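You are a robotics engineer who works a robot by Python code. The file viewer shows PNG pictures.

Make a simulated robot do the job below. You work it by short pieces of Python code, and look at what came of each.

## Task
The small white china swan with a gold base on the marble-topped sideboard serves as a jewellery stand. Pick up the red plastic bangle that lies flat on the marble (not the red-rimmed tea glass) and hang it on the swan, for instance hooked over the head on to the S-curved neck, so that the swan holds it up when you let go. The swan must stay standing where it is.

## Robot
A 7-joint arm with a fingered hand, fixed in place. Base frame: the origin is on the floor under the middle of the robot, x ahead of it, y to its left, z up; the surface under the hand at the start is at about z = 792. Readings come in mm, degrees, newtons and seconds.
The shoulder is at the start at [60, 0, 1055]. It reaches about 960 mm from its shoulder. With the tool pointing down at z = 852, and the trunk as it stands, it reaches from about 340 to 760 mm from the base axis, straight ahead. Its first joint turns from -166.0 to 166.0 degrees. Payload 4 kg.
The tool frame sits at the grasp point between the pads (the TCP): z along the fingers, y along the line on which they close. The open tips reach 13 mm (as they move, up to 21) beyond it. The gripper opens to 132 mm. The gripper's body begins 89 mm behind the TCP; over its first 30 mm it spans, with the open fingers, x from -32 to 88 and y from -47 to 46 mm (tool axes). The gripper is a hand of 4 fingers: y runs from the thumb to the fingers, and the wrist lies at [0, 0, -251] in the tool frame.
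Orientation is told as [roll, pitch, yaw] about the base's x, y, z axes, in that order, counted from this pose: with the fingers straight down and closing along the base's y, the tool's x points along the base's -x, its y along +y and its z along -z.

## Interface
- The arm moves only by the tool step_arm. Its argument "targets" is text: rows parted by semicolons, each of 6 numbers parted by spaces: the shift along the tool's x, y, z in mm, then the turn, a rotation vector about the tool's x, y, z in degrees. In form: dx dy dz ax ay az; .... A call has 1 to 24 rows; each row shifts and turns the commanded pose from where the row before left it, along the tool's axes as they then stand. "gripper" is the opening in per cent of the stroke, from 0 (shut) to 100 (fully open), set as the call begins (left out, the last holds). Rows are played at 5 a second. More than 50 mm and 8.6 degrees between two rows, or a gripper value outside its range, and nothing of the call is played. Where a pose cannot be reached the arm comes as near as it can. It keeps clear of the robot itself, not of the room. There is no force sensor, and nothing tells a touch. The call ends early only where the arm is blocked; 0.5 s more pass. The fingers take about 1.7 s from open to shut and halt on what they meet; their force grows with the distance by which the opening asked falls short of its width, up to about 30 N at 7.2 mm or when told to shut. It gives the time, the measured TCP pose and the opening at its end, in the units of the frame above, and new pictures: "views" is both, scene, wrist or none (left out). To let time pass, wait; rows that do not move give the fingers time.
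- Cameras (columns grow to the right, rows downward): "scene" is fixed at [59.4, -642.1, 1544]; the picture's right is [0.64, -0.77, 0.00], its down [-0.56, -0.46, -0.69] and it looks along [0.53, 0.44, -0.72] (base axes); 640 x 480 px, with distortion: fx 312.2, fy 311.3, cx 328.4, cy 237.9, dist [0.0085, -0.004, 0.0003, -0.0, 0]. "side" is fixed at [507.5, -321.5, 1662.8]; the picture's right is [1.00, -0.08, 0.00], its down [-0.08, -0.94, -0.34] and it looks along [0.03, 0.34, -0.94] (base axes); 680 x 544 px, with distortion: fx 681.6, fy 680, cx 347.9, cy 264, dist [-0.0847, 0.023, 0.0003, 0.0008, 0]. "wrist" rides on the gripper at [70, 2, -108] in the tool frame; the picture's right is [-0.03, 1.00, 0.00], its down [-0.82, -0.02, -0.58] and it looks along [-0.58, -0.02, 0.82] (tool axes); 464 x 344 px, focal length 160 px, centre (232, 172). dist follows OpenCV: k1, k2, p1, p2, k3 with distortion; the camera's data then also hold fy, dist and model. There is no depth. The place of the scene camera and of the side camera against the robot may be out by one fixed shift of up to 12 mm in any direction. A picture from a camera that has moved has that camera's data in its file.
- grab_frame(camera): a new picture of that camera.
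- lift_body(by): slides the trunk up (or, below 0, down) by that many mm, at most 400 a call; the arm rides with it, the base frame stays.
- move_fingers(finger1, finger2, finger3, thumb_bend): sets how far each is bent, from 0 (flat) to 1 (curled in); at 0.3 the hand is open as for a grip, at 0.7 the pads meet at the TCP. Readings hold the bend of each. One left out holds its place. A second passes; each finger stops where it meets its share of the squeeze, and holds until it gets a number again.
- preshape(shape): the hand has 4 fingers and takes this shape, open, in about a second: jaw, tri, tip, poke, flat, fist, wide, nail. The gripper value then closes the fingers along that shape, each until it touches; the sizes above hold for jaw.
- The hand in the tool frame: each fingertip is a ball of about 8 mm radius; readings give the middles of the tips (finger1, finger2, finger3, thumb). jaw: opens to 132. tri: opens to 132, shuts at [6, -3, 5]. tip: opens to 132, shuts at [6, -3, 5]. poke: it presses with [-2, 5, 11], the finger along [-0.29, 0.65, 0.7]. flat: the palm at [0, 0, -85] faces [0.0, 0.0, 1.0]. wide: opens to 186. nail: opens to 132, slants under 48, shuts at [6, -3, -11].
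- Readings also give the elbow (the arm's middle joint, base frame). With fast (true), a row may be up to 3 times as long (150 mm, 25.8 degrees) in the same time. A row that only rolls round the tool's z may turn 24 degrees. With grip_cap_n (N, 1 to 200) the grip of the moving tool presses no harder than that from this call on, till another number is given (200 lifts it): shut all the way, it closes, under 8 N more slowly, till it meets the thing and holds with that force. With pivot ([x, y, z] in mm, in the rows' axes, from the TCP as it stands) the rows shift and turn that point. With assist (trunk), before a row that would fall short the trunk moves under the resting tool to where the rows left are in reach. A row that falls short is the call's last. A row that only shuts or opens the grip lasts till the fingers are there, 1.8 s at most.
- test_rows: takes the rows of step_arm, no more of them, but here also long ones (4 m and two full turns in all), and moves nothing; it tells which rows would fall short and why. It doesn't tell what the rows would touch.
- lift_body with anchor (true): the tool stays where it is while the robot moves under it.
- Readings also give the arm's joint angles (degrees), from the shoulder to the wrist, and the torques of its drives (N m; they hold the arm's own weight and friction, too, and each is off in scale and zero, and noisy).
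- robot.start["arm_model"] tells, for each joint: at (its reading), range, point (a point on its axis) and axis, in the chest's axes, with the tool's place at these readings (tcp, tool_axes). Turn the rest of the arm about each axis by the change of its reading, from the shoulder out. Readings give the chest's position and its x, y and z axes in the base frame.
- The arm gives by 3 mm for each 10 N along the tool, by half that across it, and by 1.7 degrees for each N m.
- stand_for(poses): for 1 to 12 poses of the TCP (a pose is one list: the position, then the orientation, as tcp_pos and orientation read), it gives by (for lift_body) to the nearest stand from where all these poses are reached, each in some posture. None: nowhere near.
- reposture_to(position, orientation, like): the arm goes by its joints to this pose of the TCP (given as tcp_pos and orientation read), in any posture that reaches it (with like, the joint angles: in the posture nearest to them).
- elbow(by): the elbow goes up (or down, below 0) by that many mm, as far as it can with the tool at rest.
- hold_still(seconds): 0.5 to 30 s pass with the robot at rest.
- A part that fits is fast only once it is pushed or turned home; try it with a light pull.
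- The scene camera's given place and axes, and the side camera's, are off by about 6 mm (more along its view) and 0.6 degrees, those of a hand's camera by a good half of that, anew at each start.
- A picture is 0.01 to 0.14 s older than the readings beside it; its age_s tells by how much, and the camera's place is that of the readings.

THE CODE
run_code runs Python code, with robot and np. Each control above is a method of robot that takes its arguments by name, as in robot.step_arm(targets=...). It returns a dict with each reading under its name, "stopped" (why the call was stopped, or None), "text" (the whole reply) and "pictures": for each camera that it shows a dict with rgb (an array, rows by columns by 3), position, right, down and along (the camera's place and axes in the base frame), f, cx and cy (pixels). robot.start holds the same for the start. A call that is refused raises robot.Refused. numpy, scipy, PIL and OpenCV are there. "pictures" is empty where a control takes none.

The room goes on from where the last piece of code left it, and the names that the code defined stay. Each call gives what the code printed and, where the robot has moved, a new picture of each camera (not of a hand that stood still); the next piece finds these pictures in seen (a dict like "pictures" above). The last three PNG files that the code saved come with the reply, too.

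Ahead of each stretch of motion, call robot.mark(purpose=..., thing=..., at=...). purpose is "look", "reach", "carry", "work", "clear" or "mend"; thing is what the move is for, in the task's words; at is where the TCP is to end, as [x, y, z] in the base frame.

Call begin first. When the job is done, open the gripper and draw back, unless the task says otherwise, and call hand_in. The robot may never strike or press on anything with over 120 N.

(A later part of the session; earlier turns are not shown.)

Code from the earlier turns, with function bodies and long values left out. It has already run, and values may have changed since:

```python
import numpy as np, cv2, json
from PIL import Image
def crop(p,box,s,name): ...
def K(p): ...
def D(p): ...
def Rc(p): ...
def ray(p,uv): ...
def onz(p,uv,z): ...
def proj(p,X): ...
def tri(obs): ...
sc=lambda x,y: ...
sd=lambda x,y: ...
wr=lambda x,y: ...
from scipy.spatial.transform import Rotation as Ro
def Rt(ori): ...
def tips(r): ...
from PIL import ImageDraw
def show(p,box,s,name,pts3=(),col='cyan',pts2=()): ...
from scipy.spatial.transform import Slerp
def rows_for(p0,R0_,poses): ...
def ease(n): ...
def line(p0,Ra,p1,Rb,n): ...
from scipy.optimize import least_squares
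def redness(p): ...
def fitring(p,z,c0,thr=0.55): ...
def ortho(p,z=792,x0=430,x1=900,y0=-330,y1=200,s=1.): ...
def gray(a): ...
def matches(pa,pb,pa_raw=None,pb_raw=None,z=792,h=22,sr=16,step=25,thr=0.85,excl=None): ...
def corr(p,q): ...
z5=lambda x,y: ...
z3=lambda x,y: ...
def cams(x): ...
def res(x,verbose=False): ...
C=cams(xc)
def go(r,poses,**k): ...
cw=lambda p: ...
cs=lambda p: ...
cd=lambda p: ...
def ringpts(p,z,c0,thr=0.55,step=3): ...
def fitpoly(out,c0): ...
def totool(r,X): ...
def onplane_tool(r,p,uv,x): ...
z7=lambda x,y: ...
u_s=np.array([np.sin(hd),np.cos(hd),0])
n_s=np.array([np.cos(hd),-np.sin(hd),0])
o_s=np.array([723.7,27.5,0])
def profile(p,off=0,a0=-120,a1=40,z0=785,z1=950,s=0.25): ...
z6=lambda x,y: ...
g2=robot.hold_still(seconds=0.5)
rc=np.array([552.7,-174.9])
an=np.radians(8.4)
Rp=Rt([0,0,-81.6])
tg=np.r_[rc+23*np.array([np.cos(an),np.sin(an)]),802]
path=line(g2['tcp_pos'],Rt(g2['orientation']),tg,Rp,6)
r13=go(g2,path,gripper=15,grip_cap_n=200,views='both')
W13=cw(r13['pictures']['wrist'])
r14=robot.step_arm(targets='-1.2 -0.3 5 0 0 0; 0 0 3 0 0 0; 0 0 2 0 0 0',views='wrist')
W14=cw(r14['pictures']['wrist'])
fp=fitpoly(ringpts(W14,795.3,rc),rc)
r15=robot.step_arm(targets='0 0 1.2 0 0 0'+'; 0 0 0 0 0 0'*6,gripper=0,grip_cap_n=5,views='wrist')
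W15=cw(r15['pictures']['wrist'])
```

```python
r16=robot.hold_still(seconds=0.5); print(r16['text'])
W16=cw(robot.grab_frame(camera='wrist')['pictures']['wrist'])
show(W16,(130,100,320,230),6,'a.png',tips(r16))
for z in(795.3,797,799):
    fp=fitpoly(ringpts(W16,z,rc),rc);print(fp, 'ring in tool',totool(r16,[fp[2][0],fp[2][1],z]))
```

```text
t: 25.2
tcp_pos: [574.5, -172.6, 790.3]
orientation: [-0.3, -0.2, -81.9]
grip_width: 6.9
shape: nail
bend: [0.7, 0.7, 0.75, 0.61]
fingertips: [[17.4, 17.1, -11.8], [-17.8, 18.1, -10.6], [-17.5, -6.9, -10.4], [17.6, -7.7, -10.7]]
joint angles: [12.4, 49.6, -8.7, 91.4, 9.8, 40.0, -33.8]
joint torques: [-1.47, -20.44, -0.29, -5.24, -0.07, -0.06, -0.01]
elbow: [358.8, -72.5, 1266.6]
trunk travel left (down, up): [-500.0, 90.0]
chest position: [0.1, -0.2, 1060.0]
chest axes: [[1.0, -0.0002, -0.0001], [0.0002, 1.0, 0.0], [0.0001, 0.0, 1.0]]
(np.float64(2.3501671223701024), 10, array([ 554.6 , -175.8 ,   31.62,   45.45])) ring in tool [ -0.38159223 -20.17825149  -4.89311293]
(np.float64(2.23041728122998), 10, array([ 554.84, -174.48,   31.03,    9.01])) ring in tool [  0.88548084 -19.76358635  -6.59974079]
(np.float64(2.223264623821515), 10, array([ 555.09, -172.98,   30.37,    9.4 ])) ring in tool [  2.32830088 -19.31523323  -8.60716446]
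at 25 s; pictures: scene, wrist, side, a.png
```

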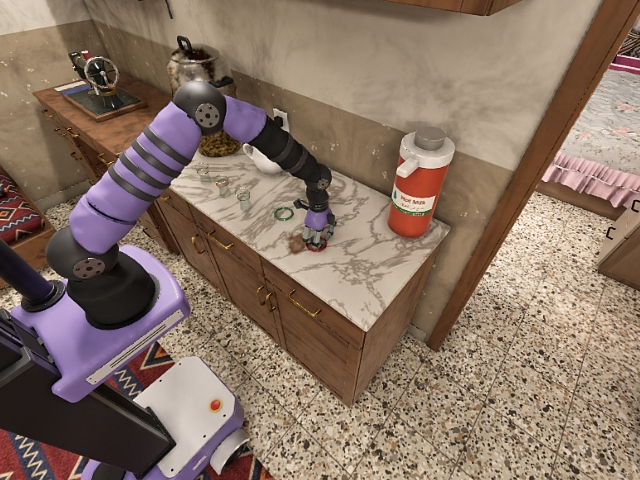

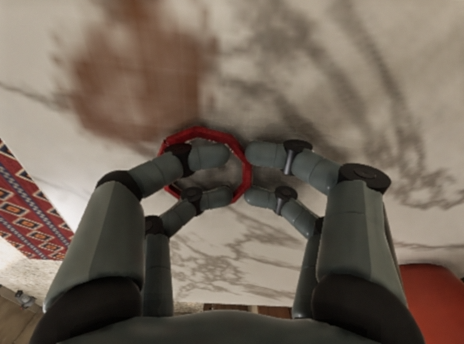

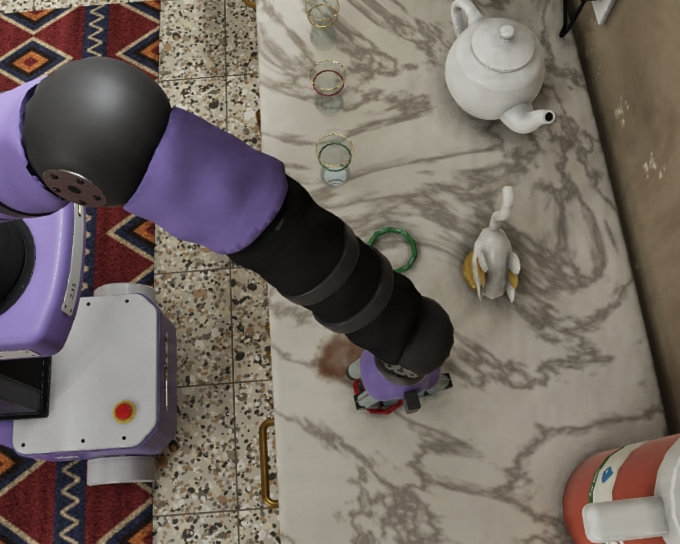

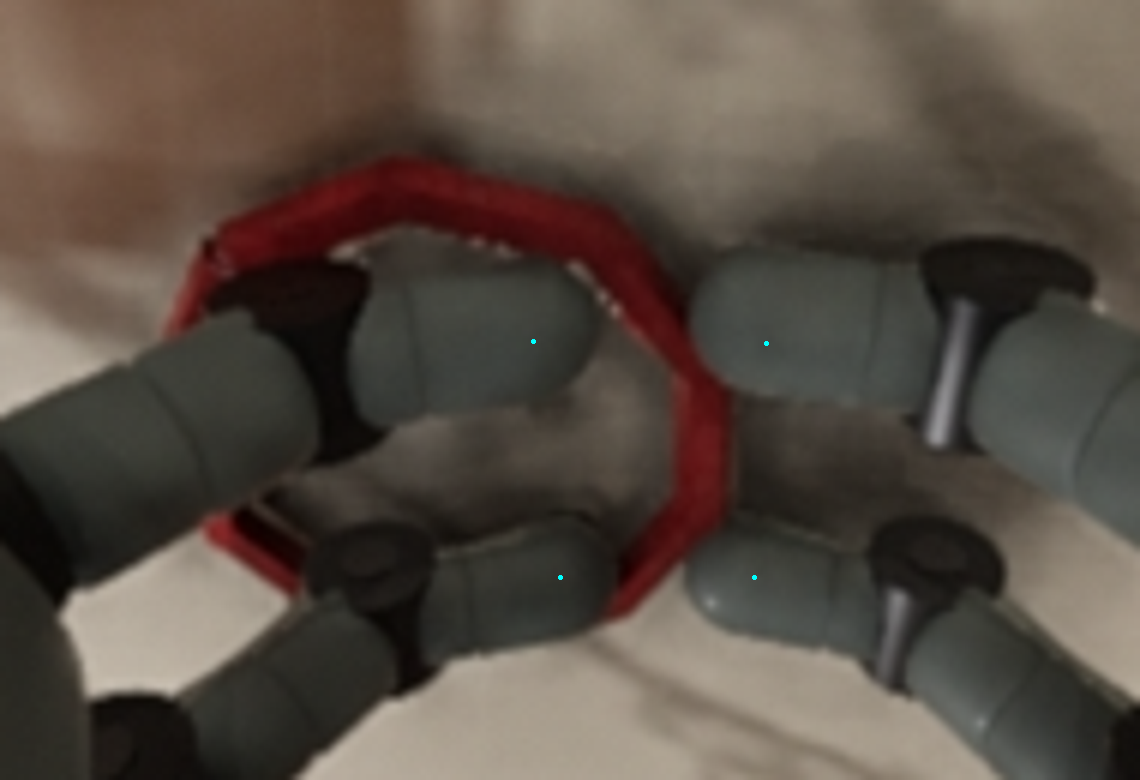

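```python
robot.mark(purpose='carry',thing='red plastic bangle',at=[726,38,955])
r17=robot.step_arm(targets='0 0 -5 0 0 0; 0 0 -8 0 0 0; 0 0 -8 0 0 0; 0 0 -8 0 0 0',views='both'); print(r17['text'])
W17=cw(r17['pictures']['wrist'])
show(W17,(130,100,320,230),6,'a.png',tips(r17))
show(cs(r17['pictures']['scene']),(280,200,355,265),12,'b.png',tips(r17))
```

```text
t: 26.3
tcp_pos: [575.2, -170.5, 817.3]
orientation: [-0.3, -0.2, -81.8]
grip_width: 5.3
shape: nail
bend: [0.72, 0.71, 0.75, 0.61]
fingertips: [[17.9, 15.1, -12.3], [-17.2, 16.5, -11.9], [-17.7, -7.1, -9.1], [17.8, -7.3, -9.4]]
joint angles: [12.3, 46.5, -9.0, 91.4, 9.2, 43.0, -33.6]
joint torques: [-1.08, -20.39, -0.98, -6.11, -0.17, 0.09, -0.06]
elbow: [347.3, -66.7, 1282.8]
joints allow a turn about the tool's z of: [240.0, -190.0]
trunk travel left (down, up): [-500.0, 90.0]
chest position: [0.2, -0.2, 1060.0]
chest axes: [[1.0, -0.0002, -0.0002], [0.0002, 1.0, 0.0], [0.0002, 0.0, 1.0]]
at 26 s; pictures: scene, wrist, side, a.png, b.png
```

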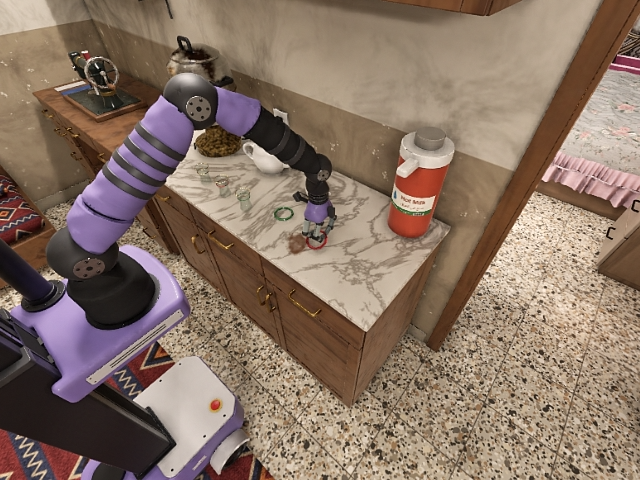

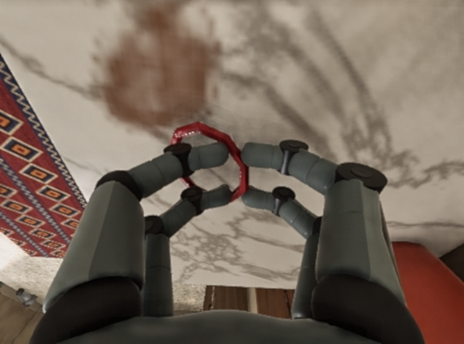

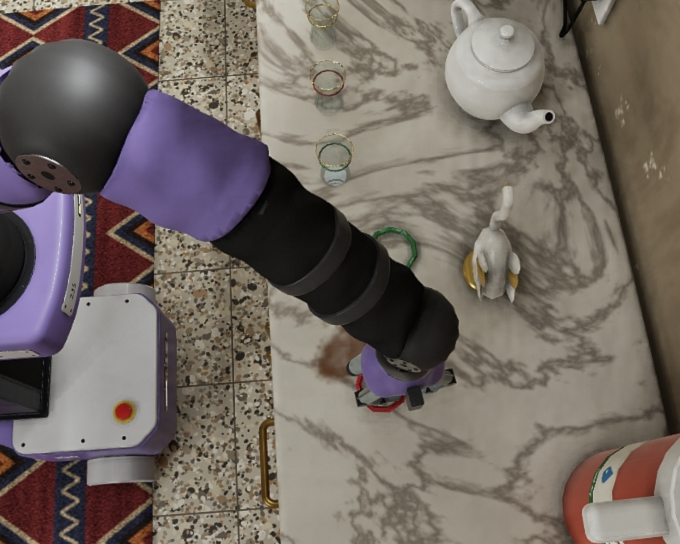

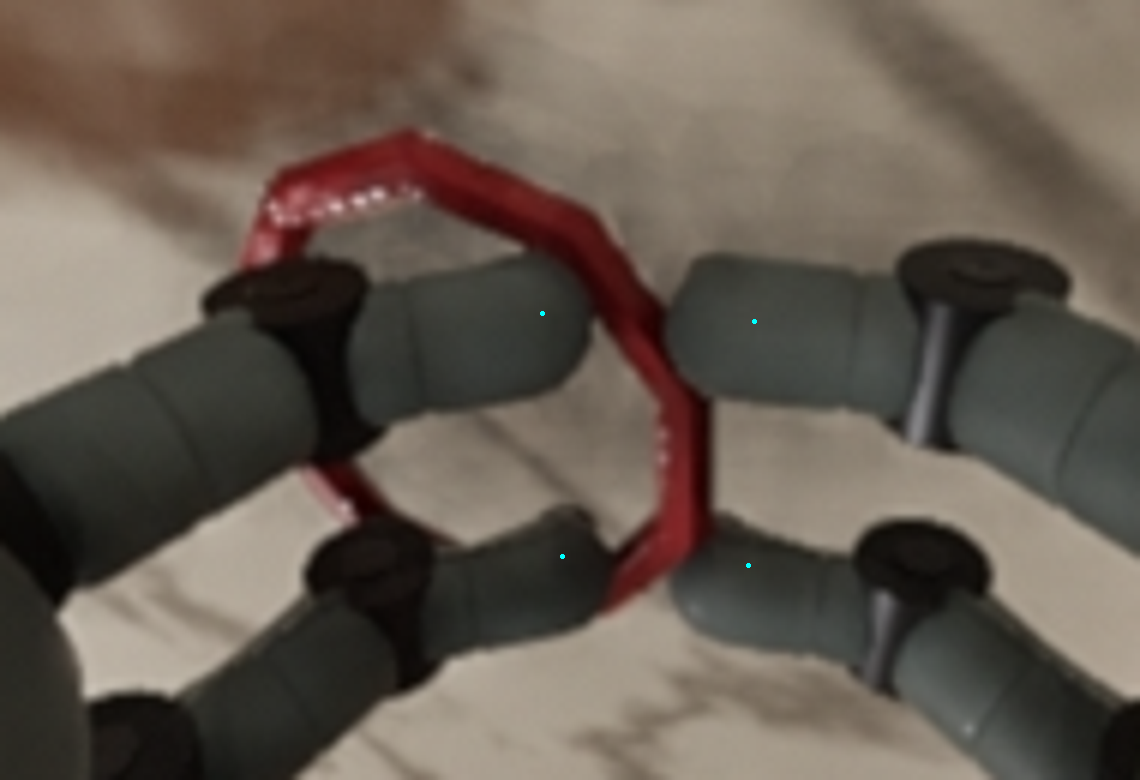

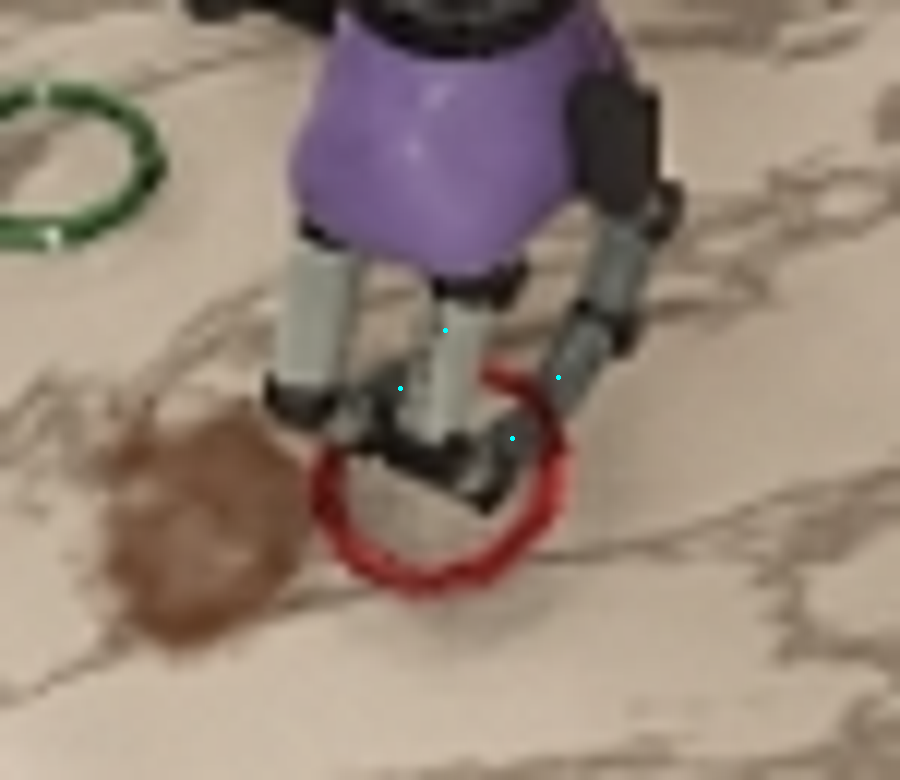

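```python
RV=30.75/np.cos(np.radians(18))
def ringverts(q):  # tool frame; q = centre(3), tilt about x, lean, spin
    a=np.radians(np.arange(10)*36+q[5]); V=np.c_[RV*np.cos(a),RV*np.sin(a),np.zeros(10)]
    return V@Ro.from_euler('xz',[-q[3],q[4]],degrees=True).as_matrix().T+q[:3]
def dense(V,n=12): return np.vstack([V[i]+(V[(i+1)%10]-V[i])*t for i in range(10) for t in np.arange(n)/n])
def tobase(r,X): return np.array(r['tcp_pos'])+np.array(X)@Rt(r['orientation']).T
def redrays(p,X,rad,thr=0.75):
    rd=redness(p); a=p['rgb'].astype(float); v,u=np.nonzero((rd>thr)&(a[...,0]>45)&(a[...,1]<0.55*a[...,0]))
    n=cv2.undistortPoints(np.c_[u,v].astype(float)[:,None],K(p),D(p))[:,0]
    d=np.c_[n,np.ones(len(n))]@Rc(p); d/=np.linalg.norm(d,axis=1)[:,None]
    k=np.linalg.norm(np.cross(d,np.array(X)-p['position']),axis=1)<rad
    return np.array(p['position']),d[k]
def fit3(r,cams_,q0,verbose=True):
    c=tobase(r,q0[:3]); RR=[redrays(p,c,48) for p in cams_]
    def e(q):
        Pn=tobase(r,dense(ringverts(q),20)); out=[]
        for o,d in RR:
            if len(d)==0: continue
            w=Pn-o; dist=np.sqrt(np.maximum((w*w).sum(1)[None]-(d@w.T)**2,0)).min(1)
            out.append(dist*min(1,np.sqrt(200/len(d))))
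        return np.concatenate(out)
    f=least_squares(e,q0,loss='soft_l1',f_scale=3,diff_step=None,x_scale=1,jac='3-point')
    if verbose: print([len(d) for o,d in RR],f.x.round(1),'rms',f.fun.std().round(2))
    return f.x
def cams_of(r): 
    pp=r['pictures']; return cw(pp['wrist']),cs(pp['scene']),cd(seen['side'])
cc=cams_of(r17)
q17=fit3(r17,cc,np.array([0,-17,5,30,0,0.]))
Pn=tobase(r17,dense(ringverts(q17),4)); print('lowest',Pn[:,2].min()-3.15, ringverts(q17).round(1))
show(cc[0],(130,100,320,230),6,'a.png',Pn); show(cc[1],(280,200,355,265),10,'b.png',Pn); show(cc[2],(330,340,470,430),6,'c.png',Pn)
```

```text
[777, 53, 221] [ -1.9 -19.6   2.1  25.   -1.5   0.7] rms 0.58
lowest 799.2906180663634 [[ 30.4 -20.1   1.9]
 [ 24.5  -2.8  -6.1]
 [  8.4   8.1 -11. ]
 [-11.5   8.4 -10.9]
 [-27.8  -2.   -5.8]
 [-34.2 -19.1   2.3]
 [-28.3 -36.4  10.3]
 [-12.2 -47.3  15.2]
 [  7.8 -47.6  15. ]
 [ 24.  -37.2  10. ]]
at 26 s; pictures: a.png, b.png, c.png
```

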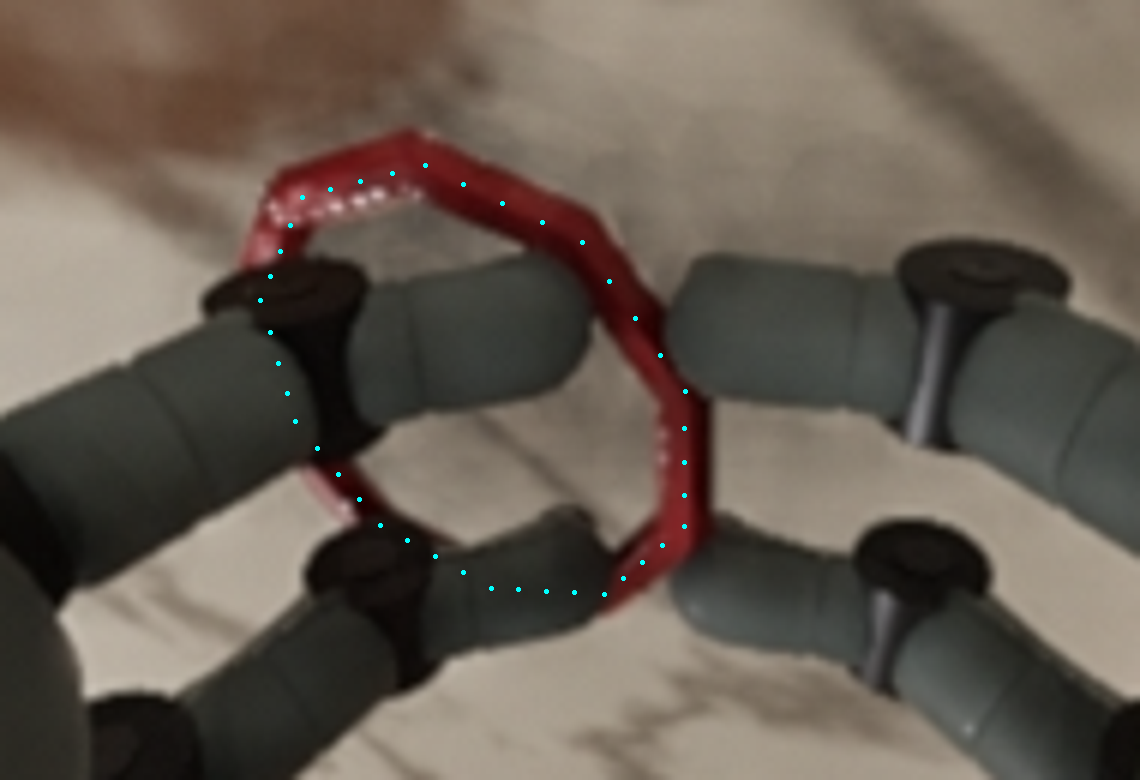

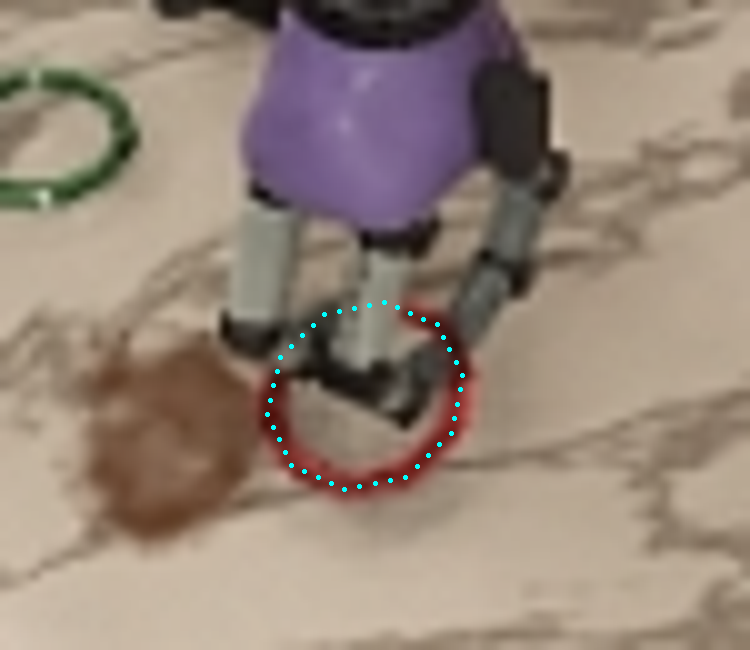

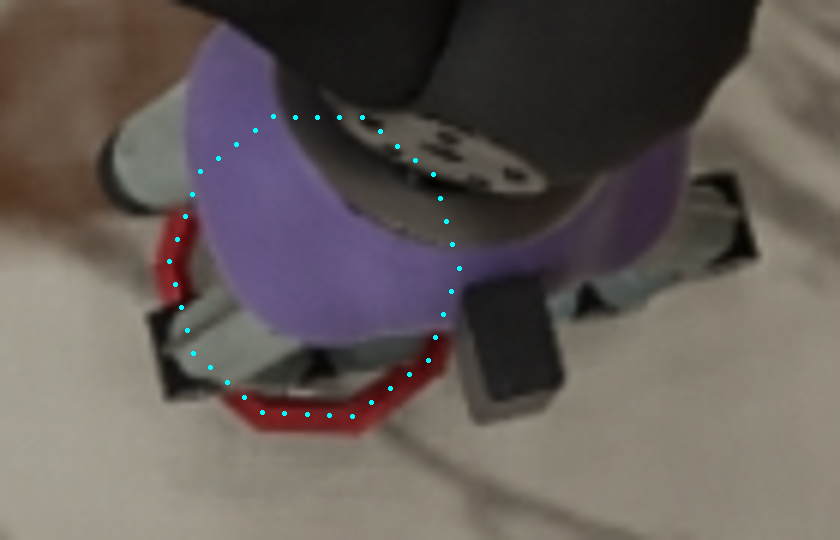

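```python
def fresh():
    return cw(robot.grab_frame(camera='wrist')['pictures']['wrist']),cs(robot.grab_frame(camera='scene')['pictures']['scene']),cd(robot.grab_frame(camera='side')['pictures']['side'])
cc=fresh(); q=fit3(r17,cc,q17)
Pn=tobase(r17,dense(ringverts(q),4)); print('lowest',Pn[:,2].min()-3.15)
show(cc[0],(130,100,320,230),6,'a.png',Pn)
```

```text
[798, 52, 220] [ -1.9 -19.6   2.1  25.   -1.8   1. ] rms 0.57
lowest 799.3037576001849
at 26 s; pictures: a.png
```

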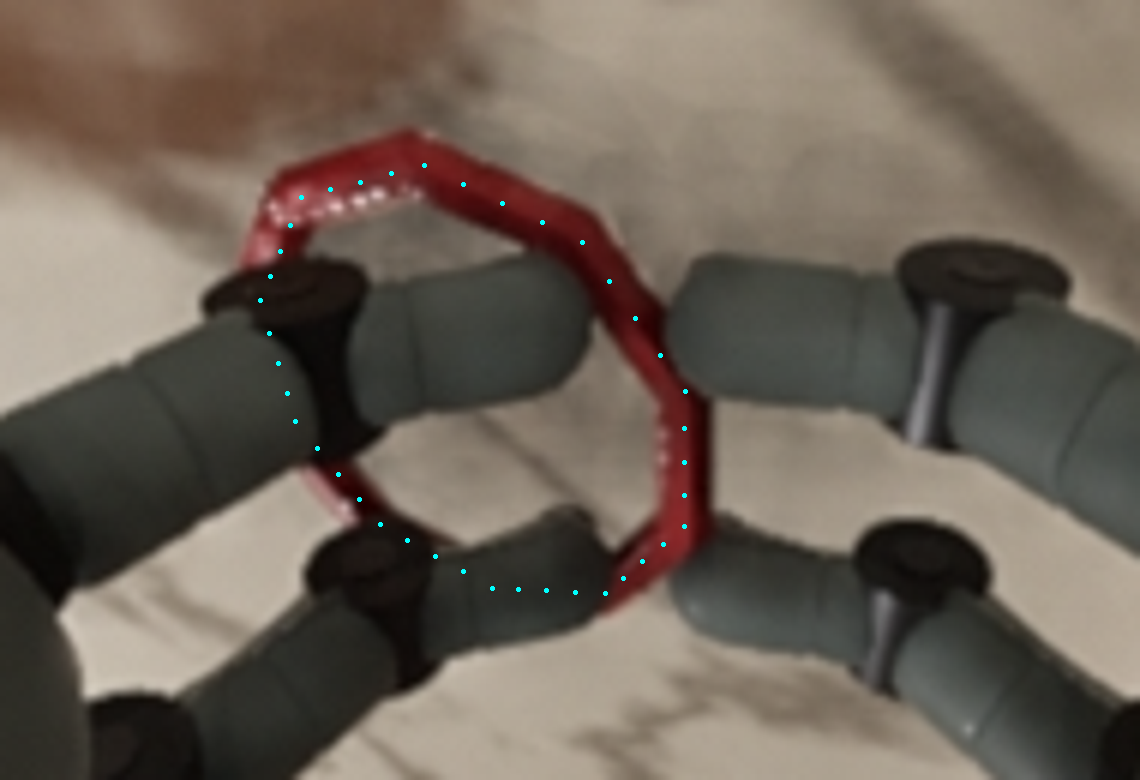

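```python
def sw(a,l,z): return o_s+a*u_s+l*n_s+np.array([0,0,z])
neck_az=[(-14,846),(-9,866),(-16,887),(-25,905),(-24,921),(-15,931),(0,928),(13,920.5)]
NK=np.array([sw(a,0,z) for a,z in neck_az])
ims=[show(C['Sd'],(460,175,540,310),7,'t.png',NK,'red'),show(C['W'],(170,160,235,225),10,'t.png',NK,'red'),show(C['S'],(295,155,340,212),14,'t.png',NK,'red')]
H=max(i.height for i in ims); out=Image.new('RGB',(sum(i.width for i in ims),H)); x=0
for i in ims: out.paste(i,(x,0)); x+=i.width
out.save('a.png')
```

```text
at 26 s; pictures: t.png, a.png
```

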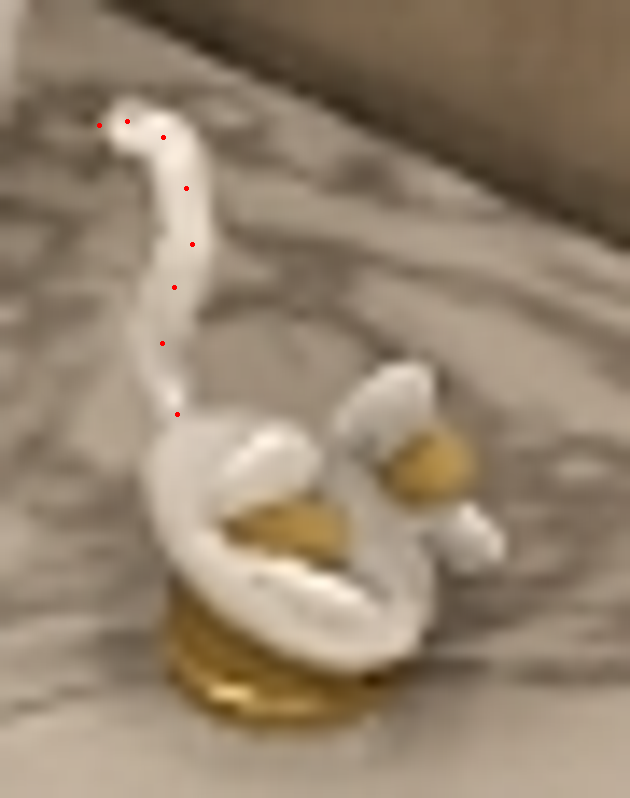

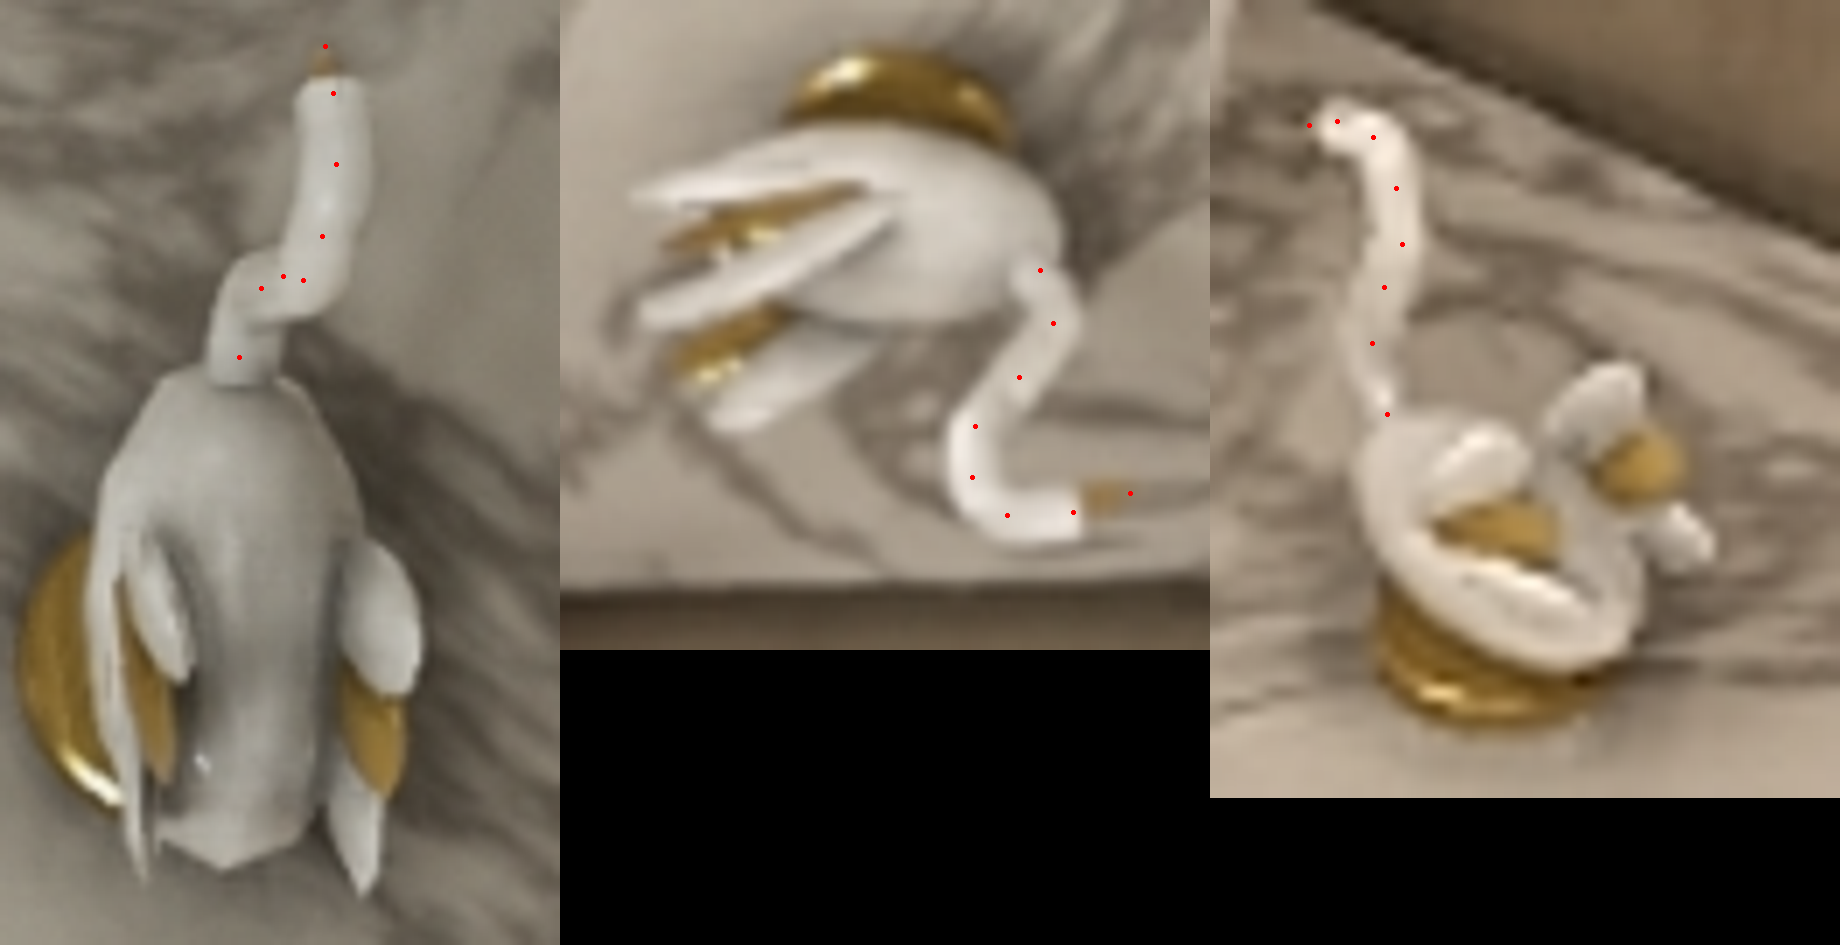

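```python
def caps(pl,rs,n=8):
    P_=[];R_=[]
    for i in range(len(pl)-1):
        for t in np.linspace(0,1,n): P_.append(np.array(pl[i])*(1-t)+np.array(pl[i+1])*t);R_.append(rs[i]*(1-t)+rs[i+1]*t)
    return np.array(P_),np.array(R_)
def cat(L): return np.vstack([l[0] for l in L]),np.concatenate([l[1] for l in L])
def swan_model():
    L=[caps([sw(a,0,z) for a,z in neck_az],[6,6,6,6,6,6,5.7,2])]
    L.append(caps([sw(-32,0,834),sw(-60,0,834),sw(-88,0,838)],[21,26,20]))
    for s in(-1,1):
        L.append(caps([sw(-55,22*s,850),sw(-78,23*s,875),sw(-100,23*s,897)],[7,10,6]))
    return cat(L)
SW=swan_model()
def hand_model(yo=15.8,yi=-7.2,zo=-12,zi=-9.3):
    L=[]
    for x in(-17.8,17.8):
        L.append(caps([(x,yo,zo),(x,yo+22,-20),(x,52,-54),(x,35,-100)],[7.8,8.5,9.5,10]))
        L.append(caps([(x,yi,zi),(x,yi-22,-19),(x,-46,-52),(x,-35,-100)],[7.8,8.5,9.5,10]))
    return cat(L)
HM=hand_model()
from scipy.spatial.distance import cdist
def clr(A,p,R): 
    return (cdist(p+A[0]@R.T,SW[0])-A[1][:,None]-SW[1][None]).min()
yawS=-190.5
def poseS(a,z,pitch,l=0): # pitch>0: ring's front edge lower
    R=Ro.from_rotvec(-pitch*n_s,degrees=True).as_matrix()@Rt([0,0,yawS]); return sw(a,l,z),R
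def ringM(q): d=dense(ringverts(q),8); return d,np.full(len(d),3.15)
RM=ringM(np.r_[q17[:3],q17[3:]])
for pitch in(0,10,20,30):
    p,R=poseS(0,0,pitch); print('pitch',pitch,'toolz',R[:,2].round(2))
    for z in range(965,878,-8):
        best=[]
        for a in np.arange(-55,5,1.):
            p,R=poseS(a,z,pitch); best.append((clr(RM,p,R),a,clr(HM,p,R)))
        s=''.join('%3d'%min(b[0],99) for b in best[::3])
        print(z,s,' | hand',''.join('%3d'%min(b[2],99) for b in best[::9]))
print('a  ',''.join('%3d'%a for a in np.arange(-55,5,3.)))
```

```text
pitch 0 toolz [ 0.  0. -1.]
965  10 11 12 12 13 14 15 16 18 20 22 24 26 28 30 33 35 35 36 36  | hand  41 38 35 33 33 34 35
957   3  3  4  5  5  6  8 10 12 14 16 18 21 23 25 27 27 27 28 28  | hand  34 31 28 26 25 27 28
949  -4 -3 -3 -2 -1  0  2  4  6  9 11 13 15 17 20 19 19 19 20 20  | hand  27 24 21 19 18 20 21
941  -5 -5 -6 -7 -6 -5 -2  0  1  3  5  8 11 13 12 12 11 11 12 13  | hand  21 18 15 13 12 14 14
933   2  1  1  0  0 -1 -1 -2  0  1  4  7  8  6  5  4  3  4  4  5  | hand  15 12 10  8  7  8  8
925   8  9  8  8  7  6  5  5  6  7  7  5  3  1 -1 -3 -4 -3 -3 -2  | hand  10  7  5  4  4  5  5
917   5  7 10 13 15 14 13 10  7  4  2  0 -2 -4 -6 -7 -6 -6 -6 -7  | hand   6  4  3  3  3  4  4
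909   1  4  6  9 12 14 11  8  6  3  0 -2 -5 -7 -6 -3 -1  0  0  0  | hand   4  3  3  3  4  4  3
901  -1  1  4  7  9 12 11  8  5  2  0 -3 -6 -8 -5 -2  0  3  6  8  | hand   3  3  3  4  6  4  3
893  -3 -1  1  4  7 10 11  8  5  2  0 -3 -6 -7 -6 -3  0  1  4  7  | hand   2  2  3  4  6  4  3
885  -6 -3  0  2  4  7 10 10  7  4  2  0 -2 -5 -7 -6 -4 -1  0  3  | hand  -2  2  3  4  5  4  3
pitch 10 toolz [-0.03 -0.17 -0.98]
965   2  3  3  4  4  5  6  8 10 12 14 16 18 20 22 24 27 29 31 34  | hand  36 35 33 31 31 33 35
957  -5 -4 -4 -3 -2 -1  0  2  4  6  8 10 12 15 17 19 22 25 27 30  | hand  29 27 26 24 24 26 28
949  -4 -5 -5 -6 -7 -7 -5 -3 -1  0  3  5  8 10 13 16 19 21 22 22  | hand  22 21 19 17 17 19 21
941   2  2  1  1  0  0 -1 -1 -2 -1  1  4  7 10 13 13 13 13 14 14  | hand  16 14 13 11 11 13 15
933   4  7  9  9  8  7  6  5  5  5  7  8  8  6  5  5  5  5  6  7  | hand  10  8  7  6  6  8  9
925   2  4  7 10 12 15 14 13 11  9  7  4  2  0 -1 -2 -2 -1 -1  0  | hand   6  4  4  4  4  4  5
917  -1  1  3  6  9 12 11  9  6  3  1  0 -2 -4 -6 -8 -7 -7 -7 -7  | hand   4  3  3  3  4  4  4
909  -4 -1  1  3  6  9 10  7  4  1 -1 -4 -7 -7 -5 -3 -1  0  0 -1  | hand   3  3  3  4  5  4  3
901  -6 -4 -1  1  4  7  9  6  3  0 -2 -5 -7 -6 -3  0  2  5  7  6  | hand   2  3  3  4  5  4  3
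893  -7 -6 -3  0  1  4  7  6  3  0 -2 -5 -8 -6 -3 -1  1  4  6  9  | hand   2  2  3  4  5  3  3
885  -7 -6 -4 -1  1  4  7  7  5  2  0 -2 -5 -7 -6 -4 -1  0  3  6  | hand   2  3  3  4  5  4  3
pitch 20 toolz [-0.06 -0.34 -0.94]
965  -5 -5 -4 -3 -3 -2 -1  0  1  3  5  8 10 12 14 16 18 21 23 26  | hand  31 30 30 30 30 32 34
957  -6 -5 -5 -6 -6 -7 -7 -5 -3 -1  0  2  4  6  9 12 15 18 21 23  | hand  24 23 23 23 23 25 27
949  -1  1  2  1  1  0  0 -1 -2 -2 -2  0  2  5  8 11 14 17 20 23  | hand  17 16 16 16 16 18 20
941   0  2  5  8  8  8  7  6  5  4  4  5  7  9 11 13 14 14 15 16  | hand  11 10 10 10 10 12 14
933  -1  0  3  6  8 11 14 14 13 12 11  9  7  6  6  5  6  7  7  8  | hand   6  5  5  5  6  7  9
925  -5 -2  0  2  5  8 10 12 10  8  6  3  1  0 -1 -1 -1  0  0  0  | hand   4  3  3  3  4  4  6
917  -8 -5 -3  0  2  5  8  7  5  2  0 -1 -3 -5 -7 -7 -8 -7 -7 -6  | hand   3  3  3  4  4  4  4
909  -6 -8 -5 -2  0  2  5  4  1 -1 -3 -6 -8 -6 -4 -2  0 -1 -2 -2  | hand   3  3  3  5  5  4  3
901  -4 -7 -7 -5 -2  0  3  4  1 -1 -4 -7 -7 -4 -1  1  4  6  5  5  | hand   2  3  3  5  4  3  3
893  -3 -6 -8 -5 -2  0  2  3  0 -2 -4 -7 -6 -4 -1  1  3  6  9 11  | hand   3  3  3  4  4  3  3
885  -5 -8 -6 -3 -1  1  4  5  2  0 -2 -5 -7 -7 -4 -2  0  3  5  8  | hand   3  3  3  4  4  3  3
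pitch 30 toolz [-0.09 -0.49 -0.87]
965  -6 -8 -7 -6 -7 -7 -7 -8 -6 -4 -2  0  1  3  5  7 10 13 15 18  | hand  25 25 26 27 29 30 32
957  -6 -4 -2  0  0  0  0 -1 -2 -2 -3 -4 -3  0  2  5  8 11 14 17  | hand  18 18 19 20 22 23 25
949  -5 -2  0  3  6  7  7  6  5  4  4  3  3  4  6  8 10 13 16 18  | hand  12 12 13 14 15 17 19
941  -6 -3  0  1  4  7  9 12 13 12 11 11 11 11 12 14 15 15 16 17  | hand   7  7  7  8  9 11 13
933  -7 -7 -4 -1  0  3  6  8 11 12 10  8  7  6  6  6  7  8  8  9  | hand   4  3  4  4  5  6  8
925  -4 -7 -7 -5 -2  0  3  6  8  6  4  2  0 -1 -1  0  0  0  0  1  | hand   3  3  3  3  4  4  6
917  -1 -4 -7 -7 -4 -2  0  3  3  1  0 -2 -5 -7 -8 -7 -7 -7 -6 -6  | hand   3  3  3  4  5  4  4
909   0 -2 -4 -7 -7 -4 -1  0  0 -3 -5 -7 -7 -5 -3 -1 -1 -2 -2 -3  | hand   3  3  4  5  5  4  3
901   2  0 -3 -6 -8 -5 -3  0  0 -3 -6 -7 -5 -2  0  3  5  5  4  4  | hand   3  3  4  5  4  3  3
893   0 -2 -5 -7 -6 -4 -1  1 -1 -4 -6 -7 -4 -1  0  3  6  8 11 11  | hand   3  3  3  4  4  3  3
885  -6 -4 -6 -8 -5 -2  0  3  0 -1 -4 -7 -7 -5 -2  0  2  5  8 10  | hand   3  3  3  4  4  3  3
a   -55-52-49-46-43-40-37-34-31-28-25-22-19-16-13-10 -7 -4 -1  2
at 26 s; pictures: none, as the robot has not moved
```

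```python
pE,RE=poseS(-10,964,0)
p0=np.array(r17['tcp_pos']);Ra=Rt(r17['orientation'])
B=np.array([p0,p0+[0,5,120],pE+[-55,-65,25],pE])
tt=np.linspace(0,1,400);cur=((1-tt)**3)[:,None]*B[0]+(3*tt*(1-tt)**2)[:,None]*B[1]+(3*tt*tt*(1-tt))[:,None]*B[2]+(tt**3)[:,None]*B[3]
L=np.r_[0,np.cumsum(np.linalg.norm(np.diff(cur,axis=0),axis=1))];L/=L[-1]
n=22;t=np.arange(1,n+1)/n;s=0.75*(t*t*(3-2*t))+0.25*t
sl=Slerp([0,1],Ro.from_matrix([Ra,RE]))
path=[(np.array([np.interp(v,L,cur[:,k]) for k in range(3)]),sl(min(v,1)).as_matrix()) for v in s]
print([ (round(clr(RM,p,R)),round(clr(HM,p,R))) for p,R in path])
rows=rows_for(p0,Ra,path); A=np.array([[float(v) for v in r.split()] for r in rows.split(';')])
print(np.linalg.norm(A[:,:3],axis=1).max(),np.linalg.norm(A[:,3:],axis=1).max(),A[:,5].sum())
tr=robot.test_rows(targets=rows); print(tr['text'])
if 'every row is in reach' in tr['text']:
    robot.mark(purpose='carry',thing='red plastic bangle',at=[float(v) for v in poseS(-37,887,0)[0]])
    r18=robot.step_arm(targets=rows,views='both'); print(r18['text'],pE)
```

```text
[(138, 85), (137, 84), (134, 84), (126, 84), (117, 85), (106, 84), (95, 80), (84, 76), (74, 71), (64, 65), (57, 61), (55, 60), (58, 61), (56, 65), (40, 59), (28, 49), (23, 42), (22, 36), (23, 34), (27, 33), (30, 33), (32, 34)]
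19.823856839676782 6.780066371356552 108.72
every row is in reach
fingertips at the last pose, as now bent (base frame): [[736.0, -2.0, 978.0], [700.0, 3.0, 978.0], [705.0, 26.0, 976.0], [740.0, 20.0, 976.0]]
t: 31.2
tcp_pos: [719.9, 16.1, 965.5]
orientation: [-0.1, 0.0, 169.5]
grip_width: 5.1
shape: nail
bend: [0.71, 0.7, 0.75, 0.61]
fingertips: [[17.9, 16.3, -10.4], [-18.1, 17.3, -9.7], [-18.3, -5.5, -10.9], [18.8, -8.2, -11.6]]
joint angles: [-12.4, 58.8, -32.0, 43.4, 27.3, 83.0, 91.3]
joint torques: [-0.99, -24.38, -2.56, -7.09, -0.11, 0.08, -0.01]
elbow: [386.8, 55.3, 1219.3]
joints allow a turn about the tool's z of: [90.0, -280.0]
trunk travel left (down, up): [-500.0, 90.0]
chest position: [0.3, -0.1, 1060.0]
chest axes: [[1.0, -0.0002, -0.0003], [0.0002, 1.0, -0.0001], [0.0003, 0.0001, 1.0]] [721.87764475  17.66745092 964.        ]
at 31 s; pictures: scene, wrist, side
```

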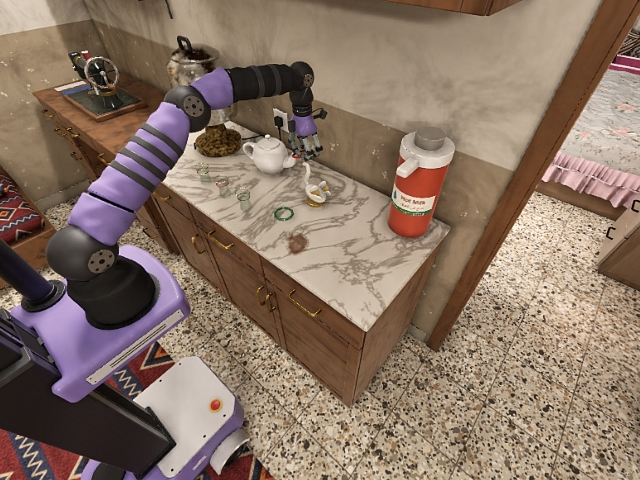

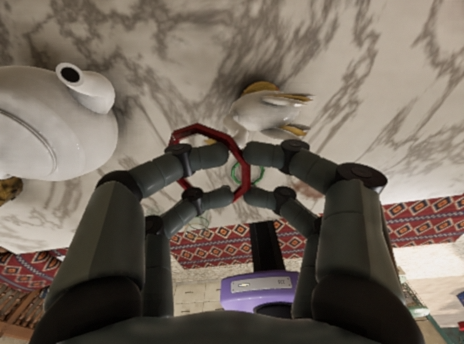

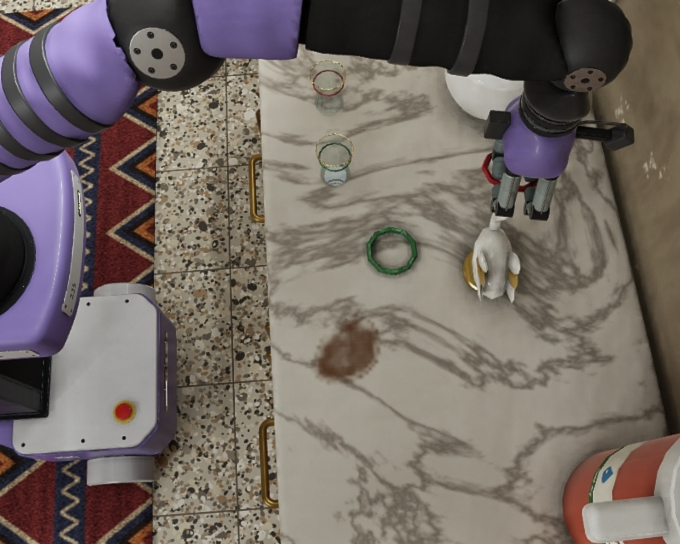

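```python
cc=fresh(); q18=fit3(r18,cc,q17)
def overlay(r,cc,q,extra=None):
    Pn=tobase(r,dense(ringverts(q),2)); Tn=tips(r)
    def one(p,box,s):
        im=Image.fromarray(p['rgb']).crop(box); im=im.point(lambda v:255*(v/255)**0.7).resize((im.width*s,im.height*s),Image.BICUBIC); d=ImageDraw.Draw(im)
        for X,col in((Pn,'yellow'),(Tn,'cyan'),(NK,'blue')):
            for u,v in proj(p,X):
                x=(u+.5-box[0])*s;y=(v+.5-box[1])*s; d.ellipse([x-2,y-2,x+2,y+2],fill=col)
        return im
    one(cc[0],(150,70,330,230),6).save('a.png'); one(cc[1],(275,120,345,215),10).save('b.png'); one(cc[2],(455,135,575,310),6).save('c.png')
overlay(r18,cc,q18)
def inS(X): d=np.array(X)-o_s; return np.array([d@u_s,d@n_s,d[2]]).round(1)
print(inS(r18['tcp_pos']))
```

```text
[668, 13, 166] [ -1.8 -18.2  -0.9  18.1  -6.6   5.6] rms 0.57
[-11.9  -1.7 965.5]
at 31 s; pictures: a.png, b.png, c.png
```

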